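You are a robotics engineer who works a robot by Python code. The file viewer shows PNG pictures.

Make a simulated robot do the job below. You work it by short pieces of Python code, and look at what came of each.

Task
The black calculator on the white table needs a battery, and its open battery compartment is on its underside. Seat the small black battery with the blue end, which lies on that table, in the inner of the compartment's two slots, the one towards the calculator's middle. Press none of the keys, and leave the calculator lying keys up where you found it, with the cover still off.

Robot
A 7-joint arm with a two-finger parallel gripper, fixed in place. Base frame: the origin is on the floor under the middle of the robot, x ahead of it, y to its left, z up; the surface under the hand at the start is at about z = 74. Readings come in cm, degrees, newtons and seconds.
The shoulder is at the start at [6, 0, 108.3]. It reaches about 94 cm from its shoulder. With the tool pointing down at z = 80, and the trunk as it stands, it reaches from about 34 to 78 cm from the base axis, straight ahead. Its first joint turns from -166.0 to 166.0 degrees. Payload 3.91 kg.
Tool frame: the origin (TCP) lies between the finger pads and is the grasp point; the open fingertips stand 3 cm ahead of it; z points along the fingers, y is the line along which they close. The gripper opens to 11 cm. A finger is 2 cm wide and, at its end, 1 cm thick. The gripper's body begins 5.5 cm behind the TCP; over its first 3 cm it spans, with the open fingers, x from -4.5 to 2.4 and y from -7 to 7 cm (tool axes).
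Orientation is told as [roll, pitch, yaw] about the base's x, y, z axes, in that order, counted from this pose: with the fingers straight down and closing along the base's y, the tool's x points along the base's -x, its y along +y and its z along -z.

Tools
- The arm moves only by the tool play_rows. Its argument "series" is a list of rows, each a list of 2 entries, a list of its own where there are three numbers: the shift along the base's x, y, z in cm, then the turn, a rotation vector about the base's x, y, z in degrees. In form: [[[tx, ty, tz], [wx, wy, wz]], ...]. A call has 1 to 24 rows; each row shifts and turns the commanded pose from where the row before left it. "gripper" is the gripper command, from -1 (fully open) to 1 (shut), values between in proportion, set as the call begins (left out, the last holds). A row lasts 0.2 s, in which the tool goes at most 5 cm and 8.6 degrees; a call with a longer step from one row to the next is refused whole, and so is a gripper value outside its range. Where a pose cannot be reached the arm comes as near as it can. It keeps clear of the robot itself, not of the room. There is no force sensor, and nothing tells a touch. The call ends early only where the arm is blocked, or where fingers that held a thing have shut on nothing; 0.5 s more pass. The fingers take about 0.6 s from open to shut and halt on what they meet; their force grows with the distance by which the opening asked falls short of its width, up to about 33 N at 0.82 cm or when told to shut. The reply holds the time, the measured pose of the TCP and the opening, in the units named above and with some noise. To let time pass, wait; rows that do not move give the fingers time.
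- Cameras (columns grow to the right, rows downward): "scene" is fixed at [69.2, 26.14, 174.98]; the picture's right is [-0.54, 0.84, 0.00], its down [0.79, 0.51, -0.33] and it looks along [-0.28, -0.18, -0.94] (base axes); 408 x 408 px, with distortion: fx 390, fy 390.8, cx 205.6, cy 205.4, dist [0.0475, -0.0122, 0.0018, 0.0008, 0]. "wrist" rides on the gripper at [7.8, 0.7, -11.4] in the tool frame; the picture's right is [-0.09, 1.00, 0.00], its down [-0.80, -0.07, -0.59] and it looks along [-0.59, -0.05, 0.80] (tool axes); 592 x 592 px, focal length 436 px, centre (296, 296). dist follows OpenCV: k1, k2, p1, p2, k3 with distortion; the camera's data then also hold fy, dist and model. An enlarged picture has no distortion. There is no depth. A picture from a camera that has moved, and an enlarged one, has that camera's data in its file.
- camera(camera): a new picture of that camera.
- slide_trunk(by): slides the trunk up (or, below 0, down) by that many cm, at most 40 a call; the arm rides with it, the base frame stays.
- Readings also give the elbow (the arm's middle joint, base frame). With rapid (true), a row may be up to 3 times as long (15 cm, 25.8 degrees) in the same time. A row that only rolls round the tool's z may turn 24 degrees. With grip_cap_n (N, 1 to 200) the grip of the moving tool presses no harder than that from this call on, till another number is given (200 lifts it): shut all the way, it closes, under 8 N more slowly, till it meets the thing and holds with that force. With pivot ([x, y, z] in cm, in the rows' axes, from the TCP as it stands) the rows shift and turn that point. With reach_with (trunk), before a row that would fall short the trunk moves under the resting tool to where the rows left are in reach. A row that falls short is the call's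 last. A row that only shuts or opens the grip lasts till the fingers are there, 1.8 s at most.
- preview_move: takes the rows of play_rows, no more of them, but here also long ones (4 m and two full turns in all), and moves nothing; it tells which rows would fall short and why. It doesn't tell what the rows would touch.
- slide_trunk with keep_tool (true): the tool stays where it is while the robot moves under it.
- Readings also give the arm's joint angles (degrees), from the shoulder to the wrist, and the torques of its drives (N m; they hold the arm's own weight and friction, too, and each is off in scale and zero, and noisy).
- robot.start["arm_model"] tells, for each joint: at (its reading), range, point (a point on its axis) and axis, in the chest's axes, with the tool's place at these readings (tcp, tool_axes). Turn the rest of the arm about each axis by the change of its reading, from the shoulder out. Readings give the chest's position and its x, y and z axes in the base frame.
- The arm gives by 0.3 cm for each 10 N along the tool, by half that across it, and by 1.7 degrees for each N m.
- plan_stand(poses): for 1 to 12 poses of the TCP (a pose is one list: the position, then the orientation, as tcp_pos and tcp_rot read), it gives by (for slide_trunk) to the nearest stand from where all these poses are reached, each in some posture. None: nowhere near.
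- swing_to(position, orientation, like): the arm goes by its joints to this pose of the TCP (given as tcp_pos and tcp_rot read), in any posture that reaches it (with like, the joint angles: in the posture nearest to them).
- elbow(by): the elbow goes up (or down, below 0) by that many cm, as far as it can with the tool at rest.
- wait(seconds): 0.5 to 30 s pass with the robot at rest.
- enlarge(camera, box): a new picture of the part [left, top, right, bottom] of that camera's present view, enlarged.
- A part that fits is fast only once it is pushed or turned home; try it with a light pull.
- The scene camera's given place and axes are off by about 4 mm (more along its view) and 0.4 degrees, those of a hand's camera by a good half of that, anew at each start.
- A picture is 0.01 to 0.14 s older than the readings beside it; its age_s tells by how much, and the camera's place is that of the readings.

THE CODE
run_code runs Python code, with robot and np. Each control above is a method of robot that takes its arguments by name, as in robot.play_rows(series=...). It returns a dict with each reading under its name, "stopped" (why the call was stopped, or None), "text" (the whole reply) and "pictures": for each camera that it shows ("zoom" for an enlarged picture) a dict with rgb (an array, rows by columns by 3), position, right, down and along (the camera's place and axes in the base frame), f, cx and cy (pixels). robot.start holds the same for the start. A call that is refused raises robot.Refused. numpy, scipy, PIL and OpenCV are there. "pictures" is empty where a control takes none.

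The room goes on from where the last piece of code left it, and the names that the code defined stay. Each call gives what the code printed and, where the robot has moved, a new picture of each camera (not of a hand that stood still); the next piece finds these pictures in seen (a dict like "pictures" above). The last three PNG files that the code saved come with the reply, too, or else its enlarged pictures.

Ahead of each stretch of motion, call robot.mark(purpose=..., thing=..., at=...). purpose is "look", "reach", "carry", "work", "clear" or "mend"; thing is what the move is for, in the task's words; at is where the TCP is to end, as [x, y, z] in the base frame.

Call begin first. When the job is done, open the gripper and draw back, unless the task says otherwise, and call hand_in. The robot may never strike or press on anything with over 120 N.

Request:
begin()

```text
The code runs in /workdir/runs/start0.
clock: 0.0
tcp_pos: [42.12, 20.67, 105.54]
tcp_rot: [-0.1, 0.1, 0.0]
grip_width: 11.02
joint angles: [-36.5, 12.2, -7.5, 116.0, 2.0, 51.9, 28.0]
joint torques: [0.17, -17.15, 0.48, -5.82, 0.05, 0.2, -0.32]
elbow: [15.73, 6.41, 144.55]
trunk travel left (down, up): [-52.8, 8.2]
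chest position: [0.07, 0.09, 108.22]
chest axes: [[1.0, 0.0, 0.0], [0.0, 1.0, -0.0001], [0.0, 0.0001, 1.0]]
at 0 s; pictures: scene, wrist
```

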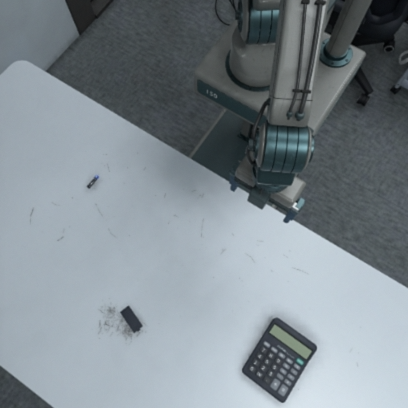

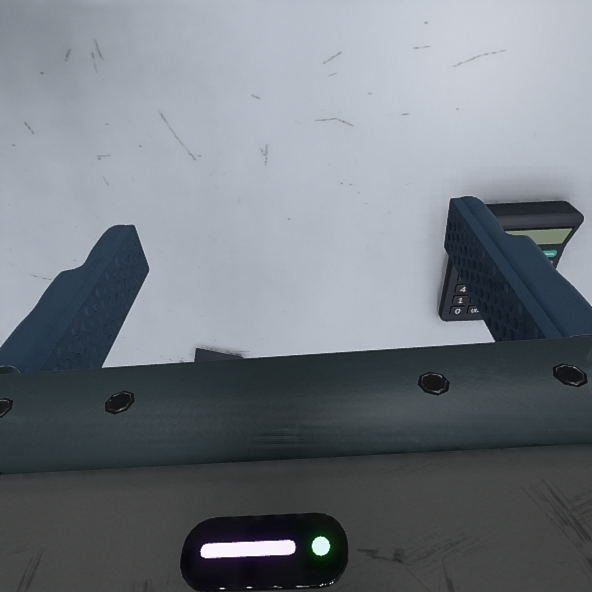

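```python
import json
print({k:(v if k!='pictures' else None) for k,v in robot.start.items()})
from PIL import Image
def save(p,name):
    Image.fromarray(np.asarray(p['rgb']).astype(np.uint8)).save(name)
z1=robot.enlarge(camera='scene',box=[230,308,330,408])['pictures']['zoom']; save(z1,'z1.png')
z2=robot.enlarge(camera='scene',box=[63,152,123,212])['pictures']['zoom']; save(z2,'z2.png')
z3=robot.enlarge(camera='scene',box=[95,285,163,353])['pictures']['zoom']; save(z3,'z3.png')
for z in (z1,z2,z3): print({k:(v if k!='rgb' else v.shape) for k,v in z.items()})
for c,z in robot.start['pictures'].items(): print(c,{k:(v if k!='rgb' else v.shape) for k,v in z.items()})
```

```text
{'stopped': None, 'text': 'clock: 0.0\ntcp_pos: [42.12, 20.67, 105.54]\ntcp_rot: [-0.1, 0.1, 0.0]\ngrip_width: 11.02\njoint angles: [-36.5, 12.2, -7.5, 116.0, 2.0, 51.9, 28.0]\njoint torques: [0.17, -17.15, 0.48, -5.82, 0.05, 0.2, -0.32]\nelbow: [15.73, 6.41, 144.55]\ntrunk travel left (down, up): [-52.8, 8.2]\nchest position: [0.07, 0.09, 108.22]\nchest axes: [[1.0, 0.0, 0.0], [0.0, 1.0, -0.0001], [0.0, 0.0001, 1.0]]', 'clock': 0.0, 'tcp_pos': [42.12, 20.67, 105.54], 'tcp_rot': [-0.1, 0.1, 0.0], 'grip_width': 11.02, 'joint angles': [-36.5, 12.2, -7.5, 116.0, 2.0, 51.9, 28.0], 'joint torques': [0.17, -17.15, 0.48, -5.82, 0.05, 0.2, -0.32], 'elbow': [15.73, 6.41, 144.55], 'trunk travel left (down, up)': [-52.8, 8.2], 'chest position': [0.07, 0.09, 108.22], 'chest axes': [[1.0, 0.0, 0.0], [0.0, 1.0, -0.0001], [0.0, 0.0001, 1.0]], 'pictures': None, 'arm_model': {'at': [-36.53, 12.22, -7.5, 116.02, 2.01, 51.88, 27.95], 'range': [[-164.0, 164.0], [-84.0, 118.0], [-147.0, 147.0], [2.0, 147.0], [-164.0, 164.0], [-115.0, 115.0], [-172.0, 172.0]], 'point': [[6.0, -0.01, -15.99], [6.0, -0.02, 0.01], [7.93,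 1.42, 11.15], [15.69, 6.55, 36.35], [25.47, 11.89, 32.41], [42.01, 20.67, 17.72], [42.01, 20.67, 10.72]], 'axis': [[0.0, 0.0001, -1.0], [-0.5953, 0.8035, 0.0001], [0.17, 0.1258, 0.9774], [-0.4876, 0.8726, -0.0275], [0.695, 0.3689, -0.6172], [-0.4688, 0.8833, 0.0001], [0.0001, 0.0001, -1.0]], 'slides': [False, False, False, False, False, False, False], 'tcp': [42.02, 20.67, -2.78], 'tool_axes': [[-1.0, -0.0001, -0.0001], [-0.0001, 1.0, 0.0001], [0.0001, 0.0001, -1.0]]}}
{'position': array([ 69.2 ,  26.14, 174.98]), 'right': array([-0.5422,  0.8403,  0.    ]), 'down': array([ 0.7936,  0.512 , -0.3288]), 'along': array([-0.2762, -0.1782, -0.9444]), 'f': 1603.9, 'cx': -98.9, 'cy': -414.3, 'age_s': 0.069, 'rgb': (408, 408, 3)}
{'position': array([ 69.2 ,  26.14, 174.98]), 'right': array([-0.5422,  0.8403,  0.    ]), 'down': array([ 0.7936,  0.512 , -0.3288]), 'along': array([-0.2762, -0.1782, -0.9444]), 'f': 2661.7, 'cx': 969.2, 'cy': 363.2, 'age_s': 0.069, 'rgb': (408, 408, 3)}
{'position': array([ 69.2 ,  26.14, 174.98]), 'right': array([-0.5422,  0.8403,  0.    ]), 'down': array([ 0.7936,  0.512 , -0.3288]), 'along': array([-0.2762, -0.1782, -0.9444]), 'f': 2350.9, 'cx': 662.9, 'cy': -473.8, 'age_s': 0.069, 'rgb': (408, 408, 3)}
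scene {'position': array([ 69.2 ,  26.14, 174.98]), 'right': array([-0.5422,  0.8403,  0.    ]), 'down': array([ 0.7936,  0.512 , -0.3288]), 'along': array([-0.2762, -0.1782, -0.9444]), 'f': 390.0, 'cx': 205.6, 'cy': 205.4, 'fy': 390.8, 'dist': array([ 0.0475, -0.0122,  0.0018,  0.0008,  0.    ]), 'model': 'radial', 'age_s': 0.069, 'rgb': (408, 408, 3)}
wrist {'position': array([ 34.24,  21.4 , 116.99]), 'right': array([0.087 , 0.9962, 0.0019]), 'down': array([ 0.8011, -0.0711,  0.5943]), 'along': array([ 0.5922, -0.0501, -0.8042]), 'f': 435.5, 'cx': 296.0, 'cy': 296.0, 'age_s': 0.046, 'rgb': (592, 592, 3)}
at 0 s; pictures: z1.png, z2.png, z3.png
```

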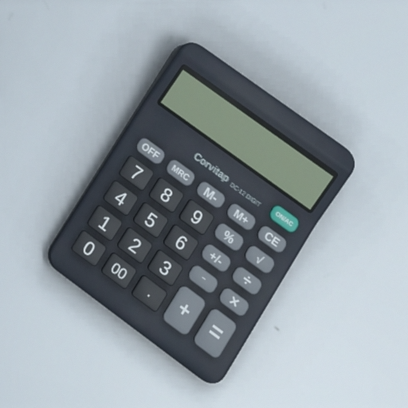

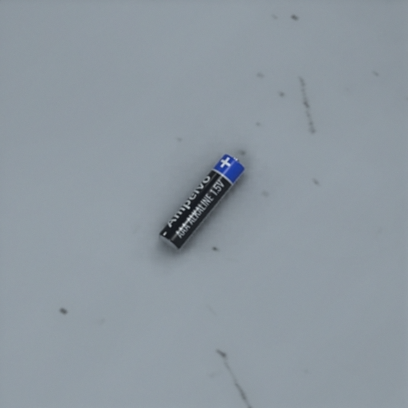

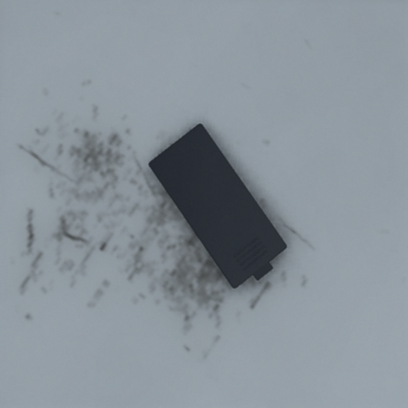

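```python
import cv2
from scipy.spatial.transform import Rotation as Rot
def ray(p,u,v):
    if 'dist' in p:
        K=np.array([[p['f'],0,p['cx']],[0,p['fy'],p['cy']],[0,0,1]])
        x,y=cv2.undistortPoints(np.array([[[u,v]]],float),K,np.array(p['dist']))[0,0]
    else:
        x=(u-p['cx'])/p['f'];y=(v-p['cy'])/p['f']
    d=np.array(p['along'])+x*np.array(p['right'])+y*np.array(p['down'])
    return np.array(p['position']),d/np.linalg.norm(d)
def hit(p,u,v,z):
    o,d=ray(p,u,v);return o+d*(z-o[2])/d[2]
def proj(p,X):
    d=np.array(X)-p['position'];w=d@p['along']
    return np.array([p['cx']+p['f']*(d@p['right'])/w,p['cy']+p['f']*(d@p['down'])/w]).T
np.set_printoptions(precision=2,suppress=True)
for uv in [(185,38),(360,157),(217,388),(43,260)]: print([hit(z1,*uv,z) for z in (75.5,77.5)])
for uv in [(168,244),(232,160)]: print(hit(z2,*uv,74.5))
for uv in [(149,164),(201,123),(288,246),(234,289)]: print(hit(z3,*uv,74.2))
sc=robot.start['pictures']['scene']
for uv in [(20,60),(408,290),(0,366),(55,408),(0,75)]: print('table',hit(sc,*uv,74))
z4=robot.enlarge(camera='wrist',box=[420,170,592,342])['pictures']['zoom']; save(z4,'z4.png')
```

```text
[array([54.97, 37.16, 75.5 ]), array([55.25, 36.94, 77.5 ])]
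[array([55.27, 49.06, 75.5 ]), array([55.55, 48.6 , 77.5 ])]
[array([70.45, 47.98, 75.5 ]), array([70.43, 47.54, 77.5 ])]
[array([70.07, 36.38, 75.5 ]), array([70.05, 36.17, 77.5 ])]
[ 53.15 -22.94  74.5 ]
[ 48.8  -23.05  74.5 ]
[74.82  4.4  74.2 ]
[72.32  5.22 74.2 ]
[74.34 11.15 74.2 ]
[76.89 10.28 74.2 ]
table [ 30.78 -67.23  74.  ]
table [30.93 62.   74.  ]
table [ 99.59 -12.04  74.  ]
table [99.45  4.63 74.  ]
table [ 38.3  -68.56  74.  ]
at 0 s; pictures: z4.png
```

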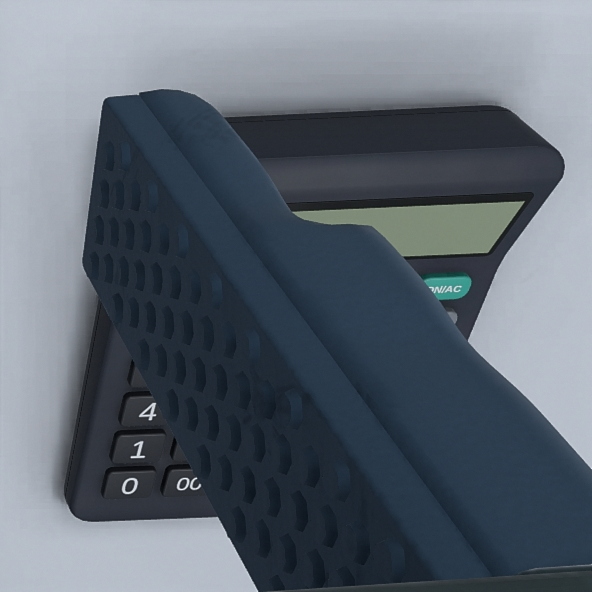

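```python
def tri(*obs):
    A=np.zeros((3,3));b=np.zeros(3);R=[]
    for p,u,v in obs:
        o,d=ray(p,u,v);M=np.eye(3)-np.outer(d,d);A+=M;b+=M@o;R.append((o,M))
    X=np.linalg.solve(A,b)
    return X,[round(float(np.linalg.norm(M@(X-o))),2) for o,M in R]
for n,a,b in [('0',(129,486),(89,249)),('4',(148,411),(121,199)),('1',(138,449),(105,224)),('on',(444,289),(284,218)),('dtr',(528,201),(334,178)),('dbr',(491,251),(310,209))]:
    print(n,tri((z4,*a),(z1,*b)))
def big(p,name,s=2):
    im=Image.fromarray(np.asarray(p['rgb']).astype(np.uint8));im=im.resize((im.width*s,im.height*s),Image.LANCZOS);im.save(name)
def gam(p,name,s=2,g=0.6):
    a=(np.asarray(p['rgb'])/255.)**g*255
    im=Image.fromarray(a.astype(np.uint8));im=im.resize((int(im.width*s),int(im.height*s)),Image.LANCZOS);im.save(name)
z5=robot.enlarge(camera='scene',box=[236,315,324,403])['pictures']['zoom']; gam(z5,'z5.png')
z6=robot.enlarge(camera='wrist',box=[492,185,592,285])['pictures']['zoom']; gam(z6,'z6.png',1.5)
z7=robot.enlarge(camera='wrist',box=[410,235,510,335])['pictures']['zoom']; gam(z7,'z7.png',1.5)
```

```text
0 (array([68.2 , 38.06, 76.21]), [0.15, 0.15])
4 (array([64.91, 38.23, 76.31]), [0.16, 0.16])
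1 (array([66.56, 38.15, 76.24]), [0.16, 0.16])
on (array([60.74, 46.61, 76.62]), [0.08, 0.08])
dtr (array([57.38, 47.85, 77.35]), [0.08, 0.08])
dbr (array([59.49, 47.67, 76.61]), [0.04, 0.04])
at 0 s; pictures: z5.png, z6.png, z7.png
```

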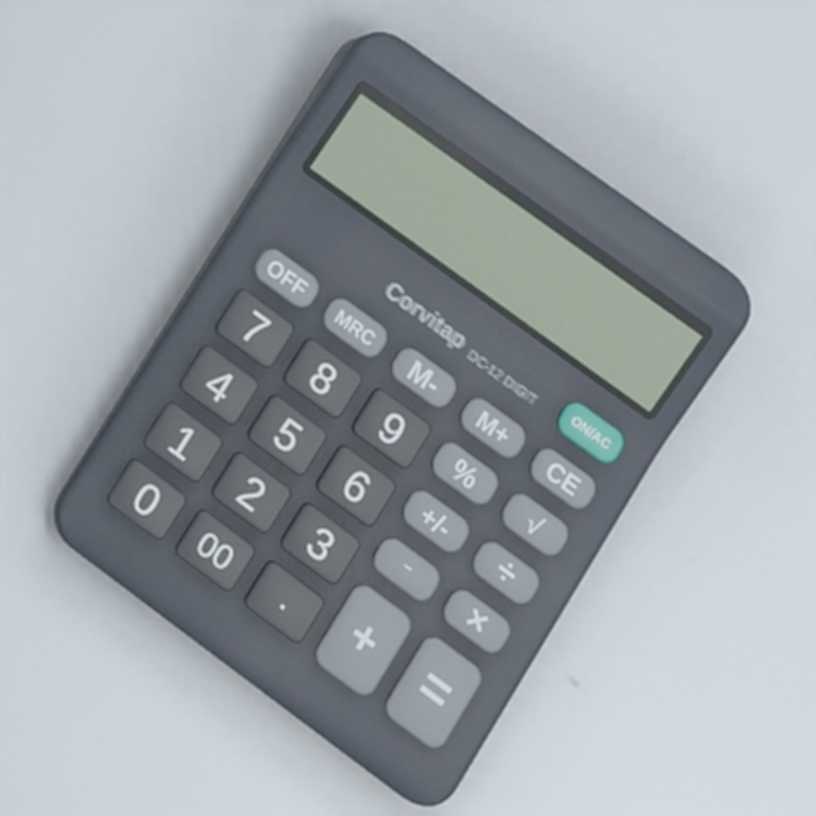

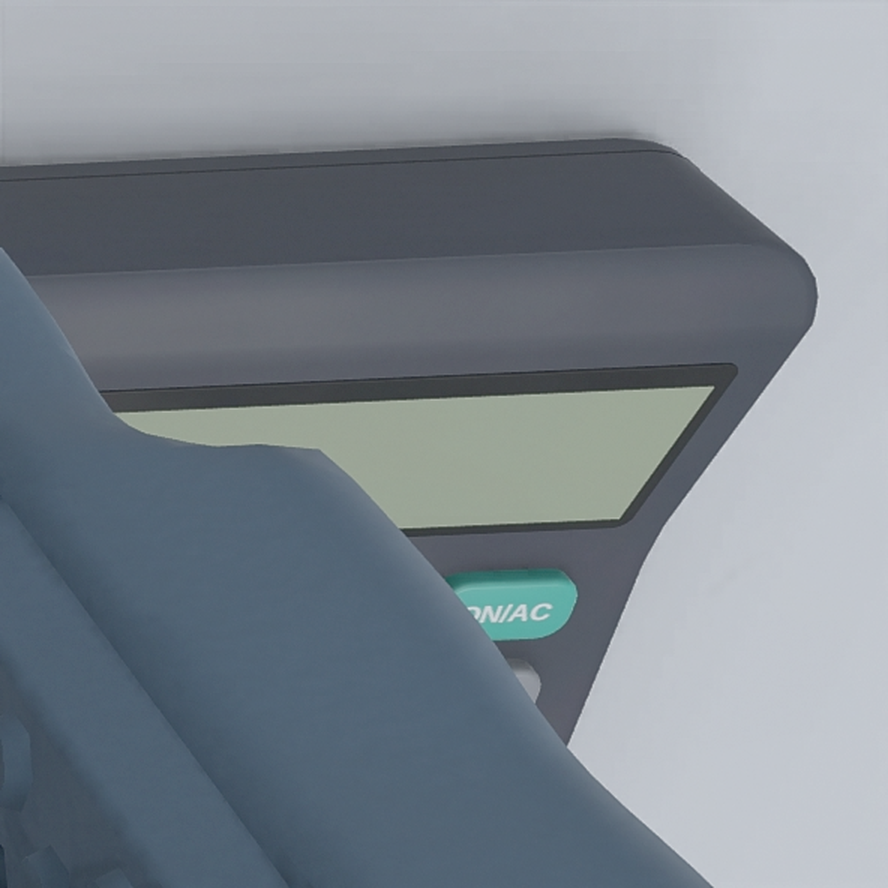

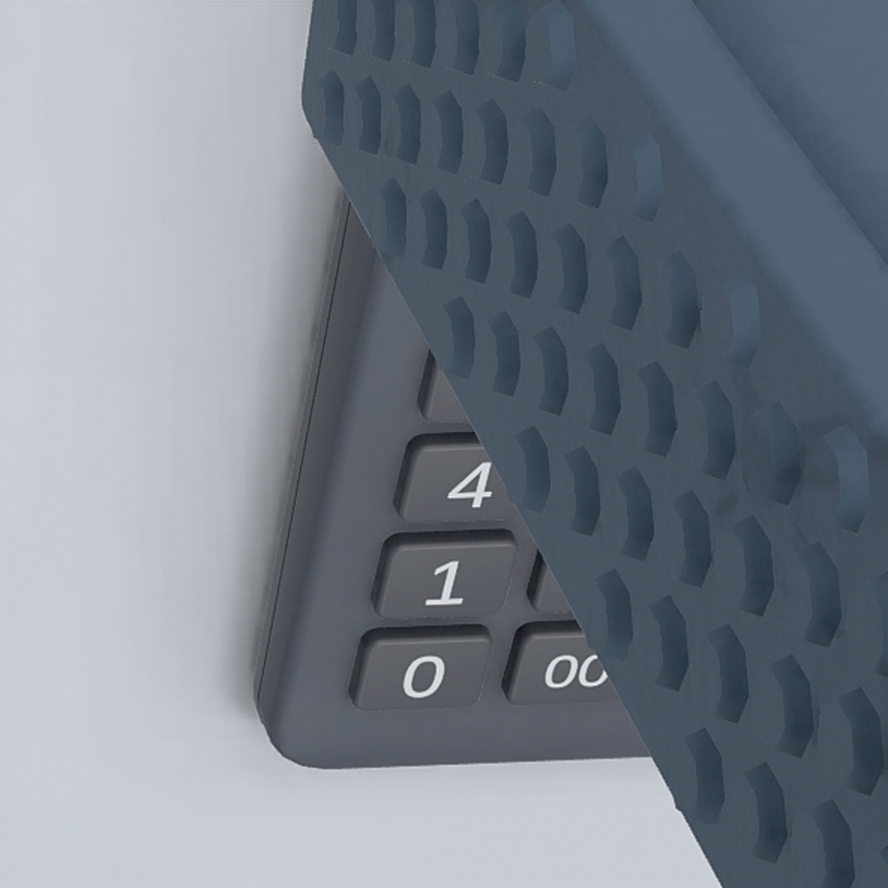

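```python
def h5(u,v,z): return hit(z5,u/2,v/2,z)
a=h5(362,93,77.3);b=h5(703,337,77.3);print(a,b,np.degrees(np.arctan2(-(b-a)[0],(b-a)[1])))
a=h5(311,166,76.6);b=h5(650,411,76.6);print(a,b,np.degrees(np.arctan2(-(b-a)[0],(b-a)[1])))
g=cv2.cvtColor(z5['rgb'].astype(np.uint8),cv2.COLOR_RGB2GRAY)
m=(g<105).astype(np.uint8)
cs,_=cv2.findContours(m,cv2.RETR_EXTERNAL,cv2.CHAIN_APPROX_NONE);c=max(cs,key=cv2.contourArea)[:,0]
yaw0=np.radians(-1.5)
Rc=Rot.from_euler('z',yaw0).as_matrix()
for z in (75.5,):
    P=np.array([hit(z5,u+.5,v+.5,z) for u,v in c[::25]])
    print(np.c_[c[::25],P[:,:2],((P-[62.8,42.4,0])@Rc)[:,:2]])
```

```text
[56.81 37.77 77.3 ] [57.29 47.88 77.3 ] -2.695228330165692
[59.   37.64 76.6 ] [59.48 47.73 76.6 ] -2.7099066295714413
[[185.    16.    55.14  37.44  -7.53  -5.16]
 [161.    24.    56.18  36.58  -6.47  -5.99]
 [144.    44.    57.53  36.33  -5.1   -6.2 ]
 [131.    69.    58.99  36.39  -3.66  -6.11]
 [117.    93.    60.41  36.37  -2.23  -6.09]
 [103.   117.    61.82  36.36  -0.82  -6.07]
 [ 87.   142.    63.32  36.28   0.68  -6.11]
 [ 72.   167.    64.78  36.25   2.14  -6.1 ]
 [ 56.   192.    66.25  36.17   3.62  -6.14]
 [ 42.   217.    67.66  36.18   5.02  -6.09]
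 [ 27.   242.    69.08  36.15   6.44  -6.08]
 [ 27.   266.    70.04  36.73   7.39  -5.48]
 [ 51.   286.    70.18  38.22   7.49  -3.99]
 [ 76.   304.    70.22  39.7    7.48  -2.51]
 [101.   323.    70.29  41.19   7.52  -1.01]
 [126.   342.    70.36  42.67   7.55   0.47]
 [151.   361.    70.43  44.14   7.58   1.94]
 [176.   380.    70.5   45.61   7.62   3.41]
 [201.   398.    70.54  47.04   7.61   4.84]
 [226.   396.    69.79  48.03   6.84   5.82]
 [241.   371.    68.41  48.11   5.46   5.86]
 [256.   346.    67.01  48.2    4.06   5.9 ]
 [271.   321.    65.61  48.28   2.65   5.95]
 [286.   296.    64.19  48.36   1.23   5.99]
 [301.   271.    62.76  48.44  -0.2    6.04]
 [316.   246.    61.32  48.52  -1.64   6.08]
 [331.   221.    59.87  48.61  -3.1    6.13]
 [349.   196.    58.32  48.82  -4.65   6.3 ]
 [366.   171.    56.78  48.99  -6.19   6.43]
 [373.   146.    55.51  48.73  -7.45   6.14]
 [350.   125.    55.25  47.26  -7.68   4.66]
 [325.   107.    55.17  45.76  -7.72   3.16]
 [300.    90.    55.13  44.28  -7.72   1.68]
 [275.    72.    55.05  42.76  -7.76   0.16]
 [250.    54.    54.97  41.23  -7.8   -1.37]
 [225.    37.    54.93  39.72  -7.8   -2.88]
 [200.    19.    54.85  38.18  -7.84  -4.43]]
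at 0 s; pictures: none, as the robot has not moved
```

```python
yaw0=np.radians(-2.7);Rc=Rot.from_euler('z',yaw0).as_matrix();C0=np.array([62.9,42.45,0])
def hitplane(p,u,v,P0,n):
    o,d=ray(p,u,v);return o+d*((P0-o)@n)/(d@n)
def loc(X): return (X-C0)@Rc
for yy in (5.7,5.95):
  print(yy)
  for uv in [(817,290),(812,325),(740,422),(665,522),(640,575),(600,670),(568,745)]:
    print(uv,loc(hitplane(z6,uv[0]/1.5,uv[1]/1.5,C0+Rc@[0,yy,0],Rc[:,1])))
print('back')
for uv in [(300,153),(300,167),(300,262),(600,139),(600,153),(700,245)]:
    print(uv,loc(hitplane(z6,uv[0]/1.5,uv[1]/1.5,C0+Rc@[-7.5,0,0],Rc[:,0])), loc(hit(z6,uv[0]/1.5,uv[1]/1.5,74.1)))
print('front')
for uv in [(350,768),(640,757)]:
    print(uv,loc(hitplane(z7,uv[0]/1.5,uv[1]/1.5,C0+Rc@[7.3,0,0],Rc[:,0])))
for uv in [(254,670),(342,190)]:
    print(uv,loc(hit(z7,uv[0]/1.5,uv[1]/1.5,74.1)))
z8=robot.enlarge(camera='scene',box=[160,0,408,248])['pictures']['zoom']; gam(z8,'z8.png',2,0.7)
z9=robot.enlarge(camera='scene',box=[208,180,408,380])['pictures']['zoom']; gam(z9,'z9.png',2,0.9)
```

```text
5.7
(817, 290) [-6.92  5.7  77.36]
(812, 325) [-6.55  5.7  77.5 ]
(740, 422) [-5.02  5.7  76.94]
(665, 522) [-3.33  5.7  76.31]
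(640, 575) [-2.54  5.7  76.22]
(600, 670) [-1.13  5.7  76.14]
(568, 745) [ 0.02  5.7  76.07]
5.95
(817, 290) [-6.73  5.95 77.01]
(812, 325) [-6.36  5.95 77.15]
(740, 422) [-4.82  5.95 76.58]
(665, 522) [-3.11  5.95 75.95]
(640, 575) [-2.32  5.95 75.86]
(600, 670) [-0.9   5.95 75.78]
(568, 745) [ 0.26  5.95 75.71]
back
(300, 153) [-7.5   0.96 74.56] [-7.28  1.22 74.1 ]
(300, 167) [-7.5   0.8  74.94] [-7.1   1.27 74.1 ]
(300, 262) [-7.5  -0.22 77.36] [-5.84  1.61 74.1 ]
(600, 139) [-7.5   4.49 74.49] [-7.31  4.74 74.1 ]
(600, 153) [-7.5   4.31 74.87] [-7.13  4.79 74.1 ]
(700, 245) [-7.5   4.24 77.31] [-5.87  6.39 74.1 ]
front
(350, 768) [ 7.3  -4.89 75.99]
(640, 757) [ 7.3  -0.91 75.95]
(254, 670) [ 7.04 -5.74 74.1 ]
(342, 190) [-0.89 -5.83 74.1 ]
at 0 s; pictures: z8.png, z9.png
```

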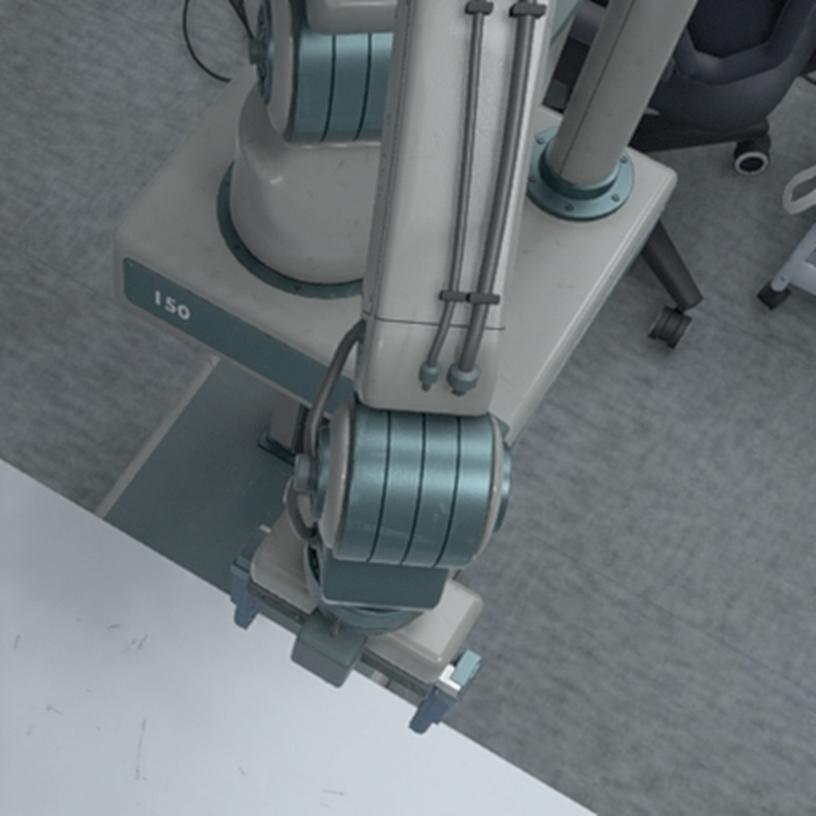

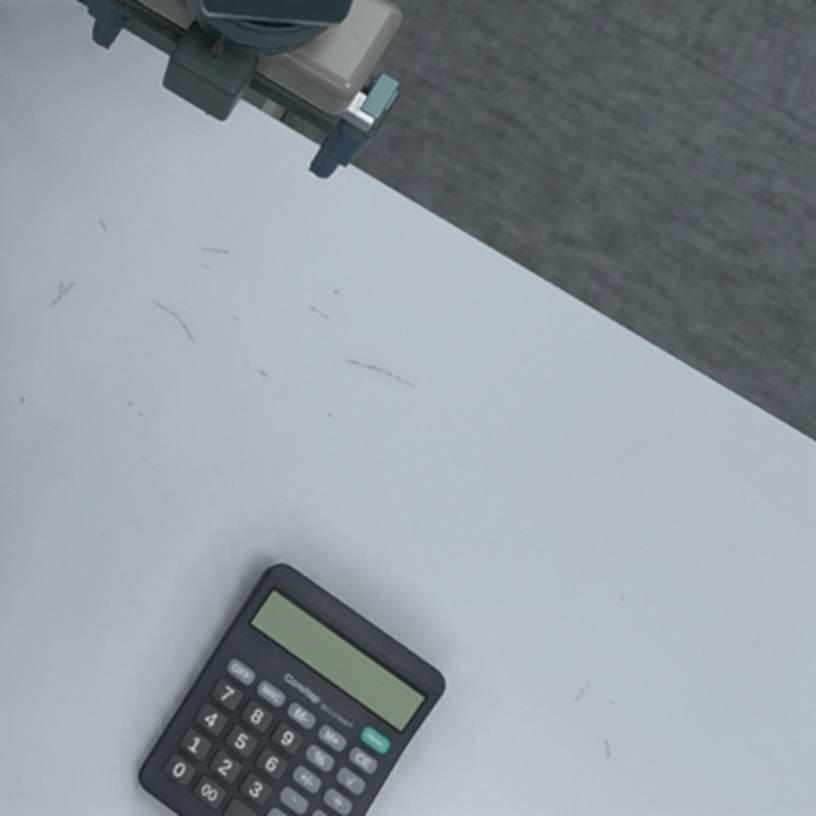

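```python
w0=robot.start['pictures']['wrist']
for a,b in [((453,67),(346,360)),((505,50),(413,385)),((315,121),(153,300)),((353,126),(193,339)),((413,48),(310,307)),((323,63),(202,249)),((342,53),(229,252)),((426,22),(336,292)),((405,114),(264,374))]:
    print(tri((w0,*a),(z9,b[0]/2,b[1]/2)))
for uv in [(400,193),(600,312),(810,437)]: print('edge',hit(z9,uv[0]/2,uv[1]/2,74))
for uv in [(118,232),(676,178),(505,440)]: print('platform',hit(z8,uv[0]/2,uv[1]/2,88),hit(z8,uv[0]/2,uv[1]/2,80))
R0=np.diag([-1.,1,-1])
def Rof(rpy): return Rot.from_euler('xyz',rpy,degrees=True).as_matrix()@R0
def rpy(R): return Rot.from_matrix(R@R0).as_euler('xyz',degrees=True)
def Rzx(z,x):
    z=np.array(z,float);z/=np.linalg.norm(z);x=np.array(x,float);x-=z*(x@z);x/=np.linalg.norm(x)
    return np.c_[x,np.cross(z,x),z]
def RV(v): return Rot.from_rotvec(np.array(v,float),degrees=True).as_matrix()
am=robot.start['arm_model']
def fk(q,chest=np.array([0,0,108.25])):
    R=np.eye(3);t=np.zeros(3);pts=[]
    for i in range(7):
        a=np.array(am['axis'][i]);a=a/np.linalg.norm(a);p=np.array(am['point'][i])
        pts.append(R@p+t+chest)
        Ri=RV(a*(q[i]-am['at'][i]));t=R@(p-Ri@p)+t;R=R@Ri
    return R@np.array(am['tcp'])+t+chest,R@np.array(am['tool_axes']).T,np.array(pts)
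from scipy.optimize import least_squares
lo,hi=np.array(am['range']).T
def ik(p,R,q0,chest=np.array([0,0,108.25])):
    q0=np.clip(q0,lo+.1,hi-.1)
    def f(q):
        a,b,_=fk(q,chest);return np.r_[a-p,Rot.from_matrix(b@R.T).as_rotvec(degrees=True)*.5,(q-q0)*.01]
    s=least_squares(f,q0,bounds=(lo,hi));return s.x,np.linalg.norm(s.fun[:6])
cmd=[np.array([42.1,20.7,105.5]),Rof([0,0,0])]
def rows_of(poses,start=None):
    p,R=start or cmd;rows=[]
    for p2,R2 in poses:
        rows.append([(np.array(p2)-p).tolist(),Rot.from_matrix(R2@R.T).as_rotvec(degrees=True).tolist()]);p,R=np.array(p2,float),R2
    return rows
for ph in (20,25,30):
    Rp=Rof([0,-ph,-2.7])
    print(ph,robot.preview_move(series=rows_of([([71,42,84],Rp),([71.7,42,77.6],Rp),([44,47,77.6],Rp)]))['text'],ik([71.7,42,77.6],Rp,np.array(am['at'])))
```

```text
(array([41.95, 34.93, 74.02]), [0.2, 0.2])
(array([41.02, 39.27, 73.9 ]), [0.17, 0.17])
(array([45.33, 22.62, 74.66]), [0.33, 0.33])
(array([46.1 , 26.09, 74.57]), [0.27, 0.27])
(array([40.17, 31.35, 73.9 ]), [0.23, 0.23])
(array([40.65, 23.59, 74.15]), [0.29, 0.29])
(array([39.97, 25.19, 74.45]), [0.25, 0.25])
(array([38.36, 32.32, 73.7 ]), [0.2, 0.2])
(array([45.53, 30.97, 74.16]), [0.25, 0.25])
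edge [30.33 32.82 74.  ]
edge [30.39 47.21 74.  ]
edge [30.46 61.58 74.  ]
platform [ 13.48 -13.05  88.  ] [  8.36 -16.66  80.  ]
platform [-15.77  22.47  88.  ] [-23.59  22.13  80.  ]
platform [13.41 22.02 88.  ] [ 8.28 21.64 80.  ]
20 every row is in reach (array([-38.18,  87.88, -12.04,  23.67,  -1.49,  53.17,  42.75]), np.float64(0.23124791652452104))
25 every row is in reach (array([-40.95,  83.83, -15.25,  34.22,  -2.93,  43.79,  46.21]), np.float64(0.10268471129071065))
30 every row is in reach (array([-44.02,  81.8 , -19.42,  41.28,  -4.03,  36.27,  50.27]), np.float64(0.06720875458768408))
at 0 s; pictures: scene, wrist
```

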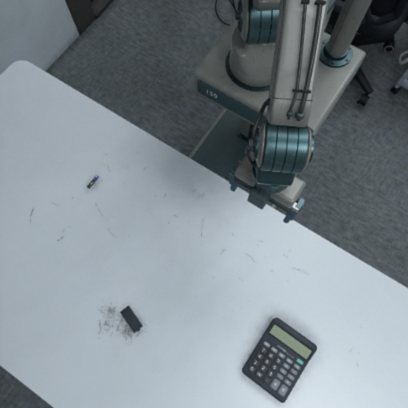

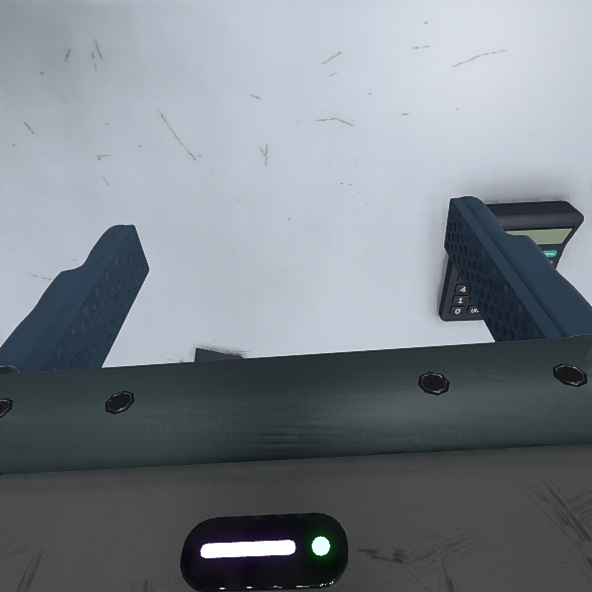

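```python
from scipy.spatial.transform import Slerp
from scipy.ndimage import gaussian_filter1d
def gw(w): return float(np.clip(1-2*w/11.,-1,1))
def path(wps,v=4.5,w=8.0,smooth=0.6,start=None,ramp=2.0):
    s0=start or cmd
    P=np.array([s0[0]]+[np.array(p,float) for p,_ in wps]);Rs=Rot.from_matrix([s0[1]]+[R for _,R in wps])
    L=[max(np.linalg.norm(P[i+1]-P[i])/v,np.degrees((Rs[i+1]*Rs[i].inv()).magnitude())/w,1e-3) for i in range(len(wps))]
    T=np.r_[0,np.cumsum(L)];N=2001;t=np.linspace(0,T[-1],N)
    X=np.c_[[np.interp(t,T,P[:,k]) for k in range(3)]].T;Q=Slerp(T,Rs)(t).as_quat()
    for i in range(1,N):
        if Q[i]@Q[i-1]<0:Q[i]*=-1
    A=np.c_[X,Q]
    if smooth>0 and len(wps)>1:
        E=np.r_[2*A[0]-A[:0:-1],A,2*A[-1]-A[-2::-1]]
        A=gaussian_filter1d(E,min(smooth/T[-1]*N,N/5),axis=0)[N-1:2*N-1]
    n=int(np.ceil(T[-1]+ramp-1e-6));k=np.arange(n)+.5
    sp=np.minimum(1,np.minimum(k,n-k)/max(ramp,1e-3));u=np.cumsum(sp)/sp.sum()*T[-1]
    B=np.c_[[np.interp(u,t,A[:,j]) for j in range(7)]].T
    return [(b[:3],Rot.from_quat(b[3:]).as_matrix()) for b in B]
last=None
def show(r):
    print('t',r['clock'],'pos',r['tcp_pos'],'rot',r['tcp_rot'],'w',r['grip_width'],'stop',r['stopped'])
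    print('  cmd',cmd[0],rpy(cmd[1]),'q',r['joint angles'],'tau',r['joint torques'],'chest',r['chest position'][2])
def play(poses,**kw):
    global last
    for i in range(0,len(poses),24):
        ch=poses[i:i+24]
        r=robot.play_rows(series=rows_of(ch),**kw);last=r
        if r['stopped']:
            print(r['text']);cmd[:]=[np.array(r['tcp_pos']),Rof(r['tcp_rot'])];break
        cmd[:]=[np.array(ch[-1][0]),ch[-1][1]]
    show(r);return r
def pv(poses):
    st=max(1,int(np.ceil(len(poses)/24)));ps=poses[::-1][::st][::-1]
    print(len(poses),robot.preview_move(series=rows_of(ps))['text'])
Rp=Rof([0,-27,-2.7])
ps=path([([68,39.5,87],Rp),([71.7,41.9,81],Rp)]);pv(ps)
robot.mark(purpose='reach',thing='black calculator',at=[71.7,41.9,77.6])
r=play(ps,gripper=gw(7.0))
w1=robot.camera(camera='wrist')['pictures']['wrist'];gam(w1,'w1.png',2,0.8)
```

```text
12 every row is in reach
t 3.0 pos [71.5, 41.82, 81.1] rot [-0.2, -26.9, -2.6] w 7.0 stop None
  cmd [71.7 41.9 81. ] [  0.  -27.   -2.7] q [-41.9, 78.2, -15.0, 41.2, -5.5, 41.3, 47.5] tau [-0.1, -37.74, -1.91, -6.49, -0.17, -0.32, -0.34] chest 108.22
at 3 s; pictures: scene, wrist, w1.png
```

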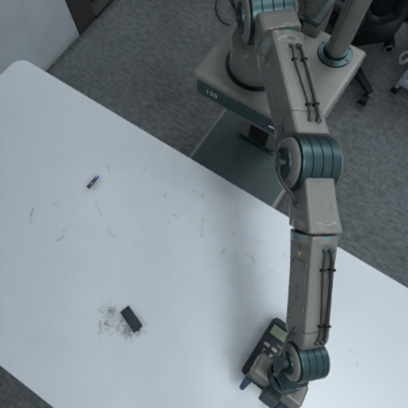

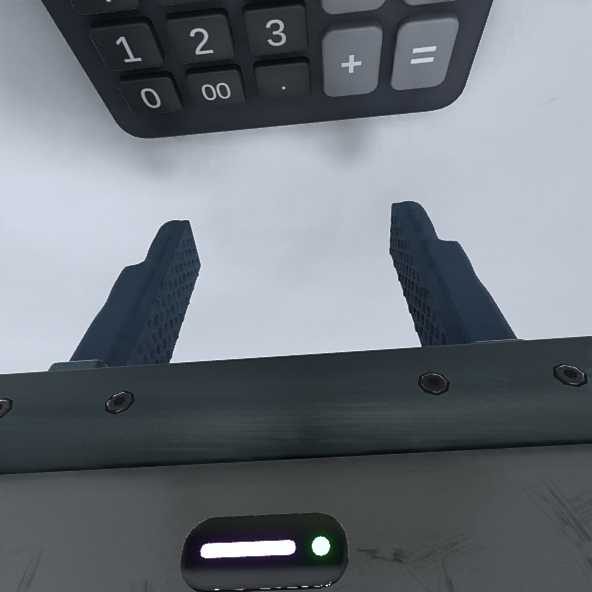

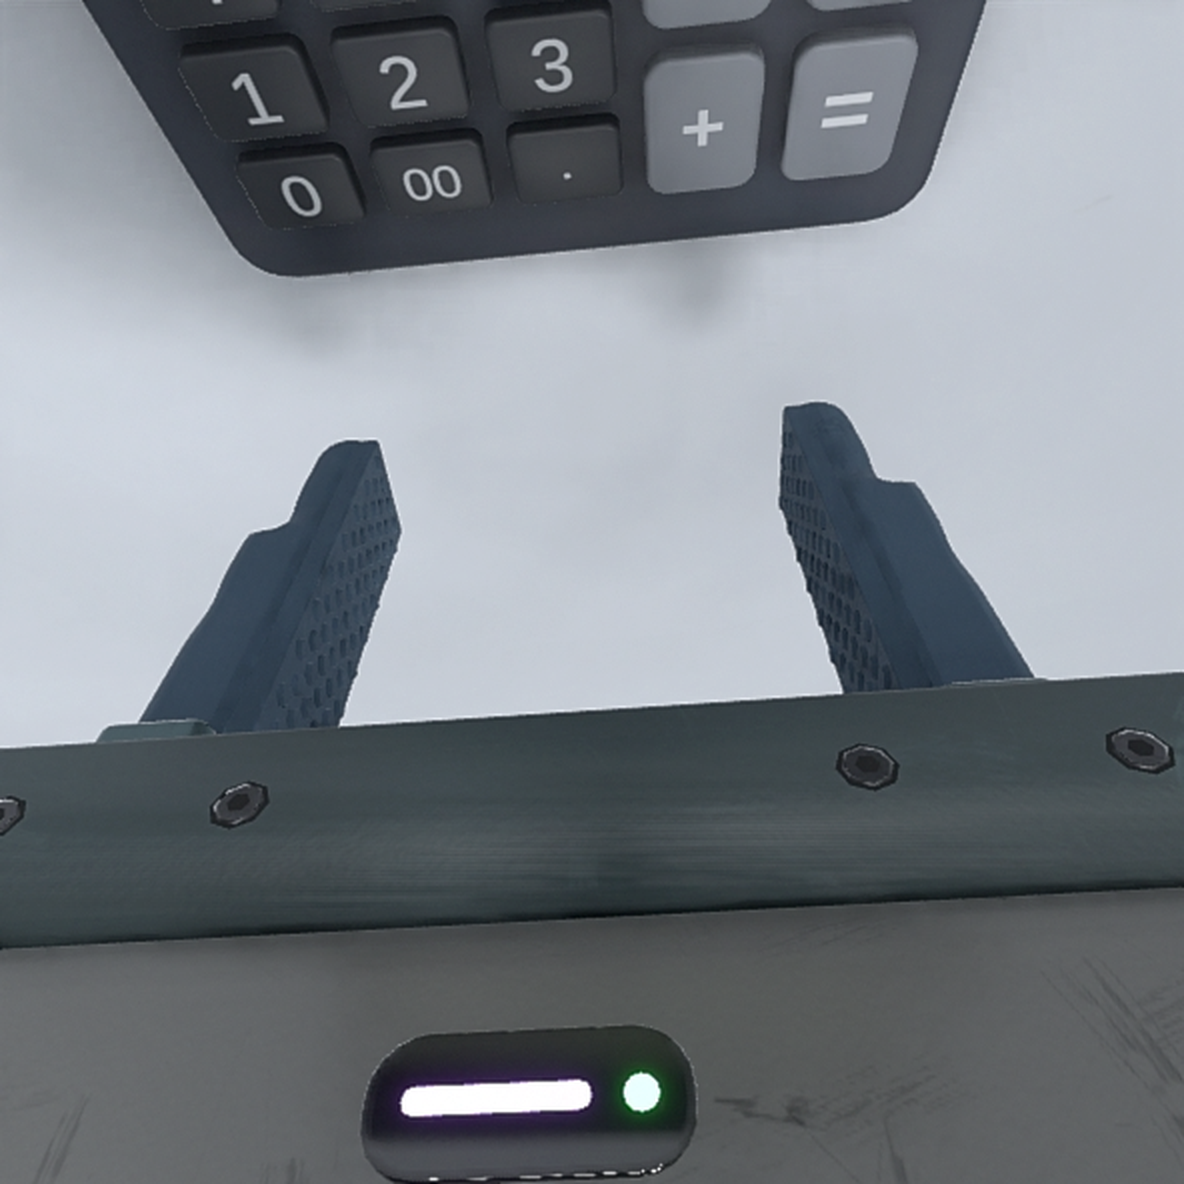

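```python
def T(r): return np.array(r['tcp_pos']),Rof(r['tcp_rot'])
r1=robot.camera(camera='wrist');w1=r1['pictures']['wrist'];print(r1['text'])
for rr,w,h in ((robot.start,w0,5.5),(r,w1,3.5)):
    p,R=T(rr);print('cam in tool',(w['position']-p)@R,np.round(w['right']@R,4).tolist(),np.round(w['along']@R,4).tolist())
    for x in (1,-1):
        for s in (-1,1): print(x,s,proj(w,p+R@[x,s*h,3]))
for n,a,b,c in [('0',(129,486),(89,249),(301,196)),('1',(138,449),(105,224),(257,100)),('00',(188,483),(119,271),(432,183))]:
    print(n,tri((z4,*a),(w1,c[0]/2,c[1]/2)),tri((z1,*b),(w1,c[0]/2,c[1]/2)))
for z in (75.2,75.6):
  for uv in [(310,276),(860,219),(130,80),(220,225),(975,30),(935,165)]: print(z,uv,loc(hit(w1,uv[0]/2,uv[1]/2,z)))
za=robot.enlarge(camera='wrist',box=[120,195,220,295])['pictures']['zoom']; gam(za,'za.png',1.5)
zb=robot.enlarge(camera='wrist',box=[370,180,470,280])['pictures']['zoom']; gam(zb,'zb.png',1.5)
```

```text
taken
cam in tool [  7.9    0.71 -11.44] [-0.087, 0.9962, -0.0038] [-0.5936, -0.0487, 0.8033]
1 -1 [142.42 224.39]
1 1 [445.79 199.55]
-1 -1 [157.44 269.89]
-1 1 [439.66 248.29]
cam in tool [  7.84   0.7  -11.45] [-0.0888, 0.996, -0.0023] [-0.5921, -0.051, 0.8043]
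1 -1 [197.05 219.09]
1 1 [390.36 203.03]
-1 -1 [208.44 265.31]
-1 1 [388.3  251.38]
0 (array([68.17, 37.92, 76.12]), [0.1, 0.1]) (array([68.07, 38.1 , 76.21]), [0.13, 0.13])
1 (array([66.54, 38.  , 76.18]), [0.08, 0.08]) (array([66.43, 38.19, 76.34]), [0.12, 0.12])
00 (array([68.27, 39.97, 76.08]), [0.09, 0.09]) (array([68.16, 40.12, 76.17]), [0.12, 0.12])
75.2 (310, 276) [ 7.72 -5.09 75.2 ]
75.2 (860, 219) [ 7.57  4.85 75.2 ]
75.2 (130, 80) [ 3.89 -6.32 75.2 ]
75.2 (220, 225) [ 6.46 -6.19 75.2 ]
75.2 (975, 30) [ 4.41  5.86 75.2 ]
75.2 (935, 165) [ 6.6   5.89 75.2 ]
75.6 (310, 276) [ 7.37 -4.91 75.6 ]
75.6 (860, 219) [ 7.21  4.71 75.6 ]
75.6 (130, 80) [ 3.65 -6.1  75.6 ]
75.6 (220, 225) [ 6.14 -5.98 75.6 ]
75.6 (975, 30) [ 4.16  5.69 75.6 ]
75.6 (935, 165) [ 6.28  5.72 75.6 ]
at 3 s; pictures: za.png, zb.png
```

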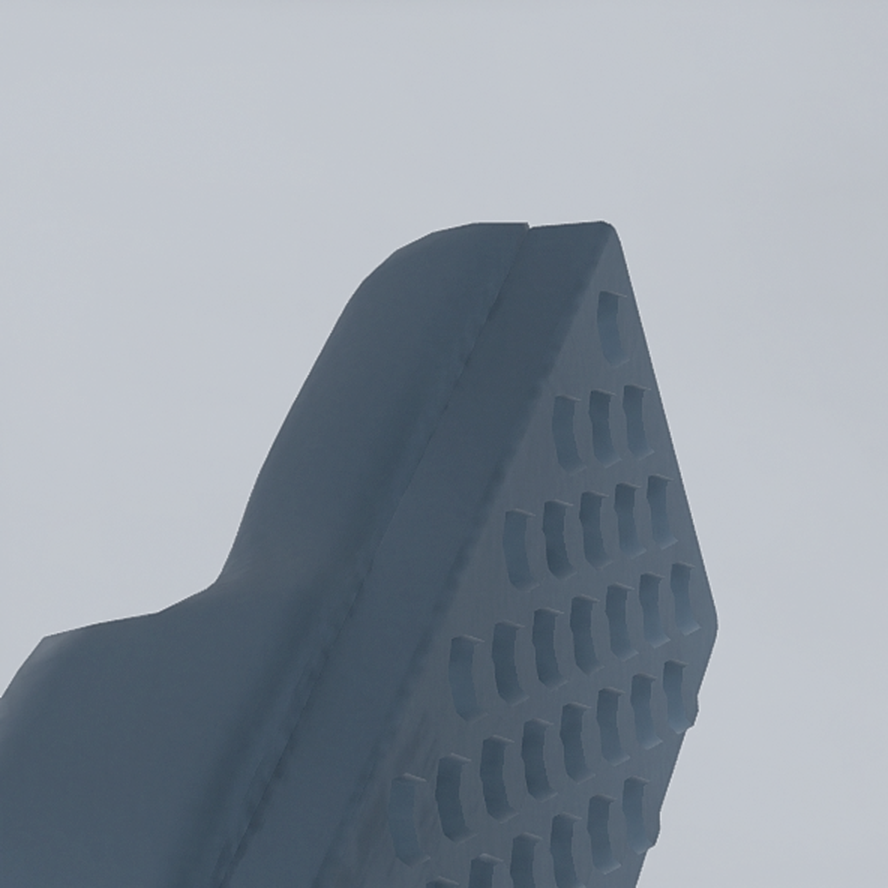

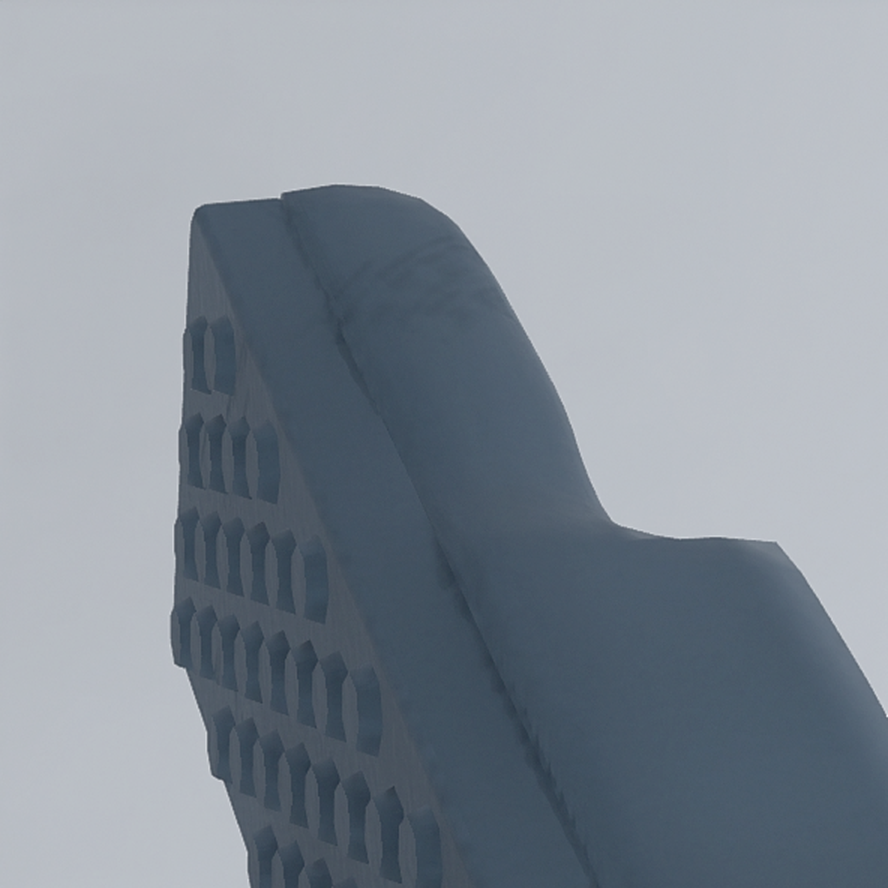

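```python
c=np.array([62.8,42.4]);wps=[];S=27.9;n=14
for i in range(n+1):
    y=-2.3+17.3*i/n
    e=np.array([np.cos(np.radians(y)),np.sin(np.radians(y))])
    wps.append((np.r_[c+7.45*e,77.6],Rof([0,-27,y])))
    ym=np.radians(y+17.3/n/2);cl=c.copy();c=c-S/n*np.array([np.cos(ym),np.sin(ym)])
print(cl,wps[-1][0])
ps=path([([71.5,42.05,77.6],wps[0][1])]+wps,v=1.8,smooth=0.4,ramp=3);pv(ps)
robot.mark(purpose='work',thing='black calculator',at=wps[-1][0].tolist())
r=play(ps)
z=robot.enlarge(camera='scene',box=[250,190,390,330])['pictures']['zoom']; gam(z,'z.png',2,0.8)
```

```text
[35.18 39.33] [42.37 41.25 77.6 ]
22 every row is in reach
t 7.8 pos [42.16, 41.31, 77.54] rot [0.2, -27.1, 14.7] w 7.0 stop None
  cmd [42.37 41.25 77.6 ] [  0. -27.  15.] q [-74.2, 56.8, -24.2, 108.2, -6.2, -1.3, 55.1] tau [-0.28, -27.63, -4.07, -2.13, 0.0, 0.08, -0.33] chest 108.22
at 8 s; pictures: scene, wrist, z.png
```

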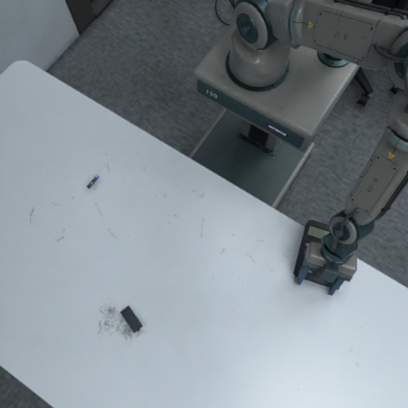

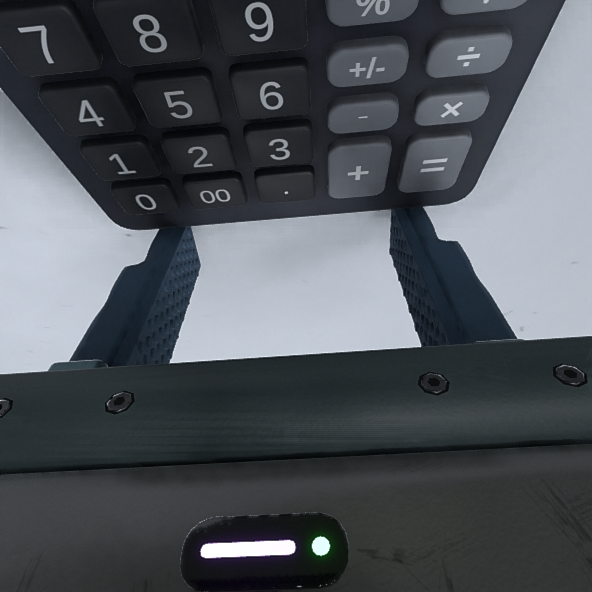

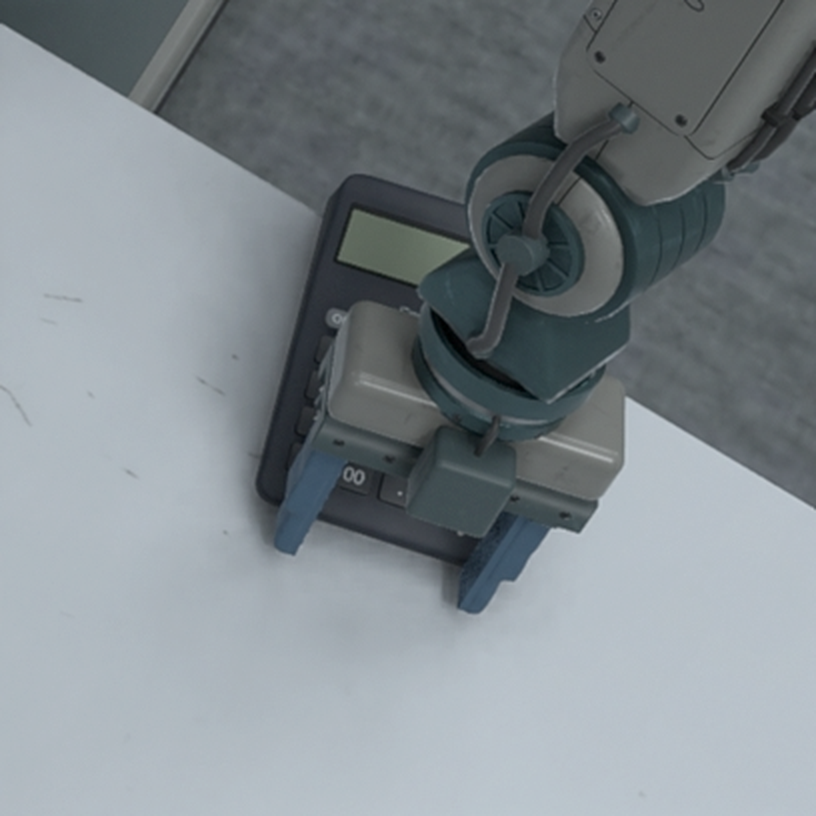

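```python
zp=z
print(hit(zp,353/2,209/2,77.2),hit(zp,337/2,259/2,76.5))
def Rh(az,roll=0,pit=0):
    # level tool pointing at azimuth az; roll 0: camera on the left; positive roll about tool z; pit>0 nose down
    B=Rzx([1,0,0],[0,1,0])
    return RV([0,0,az])@RV([0,pit,0])@RV([roll,0,0])@B
def ez(az): return np.array([np.cos(np.radians(az)),np.sin(np.radians(az)),0])
Rg=Rh(-30);corner=np.array([26.2,43.2,75.8])
pre=corner-6.5*ez(-30)
def mid(Ra,Rb,t): return Slerp([0,1],Rot.from_matrix([Ra,Rb]))(t).as_matrix()
ps=path([([43.8,41.7,82],cmd[1]),([42,42.5,90],mid(cmd[1],Rg,.2)),([23,46,88],mid(cmd[1],Rg,.85)),(pre,Rg)],smooth=0.8);pv(ps)
def sim(ps,q=None,every=2):
    q=np.array(q if q is not None else last['joint angles'])
    for i,(p,R) in enumerate(ps):
        q,e=ik(p,R,q)
        if i%every==0 or i==len(ps)-1:
            pts=fk(q)[2];print(i,p,np.round(q),round(e,2),'elb',np.round(pts[3]),'wr',np.round(pts[5]))
    return q
q=sim(ps)
fl=[(corner,Rg),(corner+[0,0,8],Rg),(corner+[0,-2,15],Rh(-35,-60)),(corner+[0,-4,15],Rh(-40,-120)),(np.array([27,37,84]),Rh(-45,-180)),(np.array([27,37,76]),Rh(-45,-180))]
ps2=path(fl,start=[pre,Rg]);q=sim(ps2,q,3)
print(robot.preview_move(series=rows_of(ps[1::2]+[ps[-1]]+fl))['text'])
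```

```text
[30.6  33.48 77.2 ] [32.75 34.01 76.5 ]
20 every row is in reach
0 [42.62 41.35 78.56] [-74.  56. -24. 108.  -6.  -0.  55.] 0.0 elb [ 17.  32. 127.] wr [34. 39. 97.]
2 [43.19 41.92 84.2 ] [-79.  50. -30. 111.  -3.  -0.  58.] 0.0 elb [ 14.  30. 130.] wr [ 33.  39. 102.]
4 [42.   42.42 88.65] [-94.  51. -44. 116.   7.  -5.  66.] 0.01 elb [  6.  31. 130.] wr [ 29.  39. 104.]
6 [39.14 43.03 89.68] [-110.   60.  -55.  119.   22.   -7.   77.] 0.01 elb [ -2.  33. 125.] wr [ 23.  39. 102.]
8 [35.63 43.67 89.33] [-124.   76.  -65.  119.   37.    1.   90.] 0.01 elb [-12.  33. 116.] wr [18. 41. 99.]
10 [32.12 44.32 88.96] [-135.   95.  -75.  115.   44.   18.  110.] 0.01 elb [-18.  29. 104.] wr [13. 44. 96.]
12 [28.6  44.97 88.59] [-141.  110.  -83.  108.   42.   38.  132.] 0.01 elb [-19.  25.  95.] wr [ 9. 47. 93.]
14 [25.11 45.61 88.11] [-142.  118.  -89.   99.   38.   57.  150.] 0.01 elb [-18.  24.  90.] wr [ 5. 50. 91.]
16 [22.36 46.12 84.19] [-139.  118.  -87.   87.   30.   71.  172.] 0.73 elb [-17.  25.  90.] wr [ 3. 54. 86.]
18 [20.79 46.41 76.88] [-137.  118.  -87.   83.   35.   78.  172.] 8.6 elb [-16.  26.  90.] wr [ 3. 55. 85.]
19 [20.57 46.45 75.8 ] [-136.  118.  -87.   82.   36.   79.  172.] 9.77 elb [-16.  26.  90.] wr [ 3. 55. 84.]
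0 [21.51 45.91 75.82] [-136.  118.  -86.   84.   36.   77.  172.] 9.64 elb [-15.  26.  90.] wr [ 4. 54. 84.]
3 [26.2  43.17 82.14] [-134.  118.  -87.   91.   34.   72.  172.] 5.58 elb [-15.  27.  90.] wr [ 9. 53. 87.]
6 [26.2  42.49 86.3 ] [-133.  116.  -85.   88.   25.   74.  164.] 0.0 elb [-15.  27.  92.] wr [ 9. 53. 87.]
9 [26.2  41.7  89.05] [-133.  109.  -81.   91.   17.   72.  144.] 0.0 elb [-16.  29.  96.] wr [ 9. 53. 89.]
12 [26.2  40.92 90.79] [-132.  102.  -76.   93.    9.   72.  125.] 0.0 elb [-16.  30.  99.] wr [10. 53. 91.]
15 [26.2  40.13 90.8 ] [-130.   97.  -71.   93.    3.   72.  107.] 0.0 elb [-15.  31. 103.] wr [10. 53. 91.]
18 [26.21 39.34 90.75] [-127.   92.  -65.   94.   -4.   74.   90.] 0.0 elb [-14.  32. 106.] wr [10. 52. 91.]
21 [26.46 38.5  88.62] [-124.   88.  -58.   93.   -9.   75.   74.] 0.0 elb [-12.  33. 107.] wr [11. 52. 89.]
24 [26.77 37.63 85.95] [-119.   87.  -51.   91.  -13.   77.   57.] 0.0 elb [-10.  35. 108.] wr [12. 52. 86.]
27 [27.   37.01 80.34] [-114.   91.  -44.   85.  -15.   80.   47.] 0.0 elb [ -7.  36. 105.] wr [12. 51. 80.]
29 [27. 37. 76.] [-112.   96.  -42.   79.  -13.   81.   48.] 0.0 elb [ -6.  36. 102.] wr [12. 51. 76.]
every row is in reach
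at 8 s; pictures: scene, wrist
```

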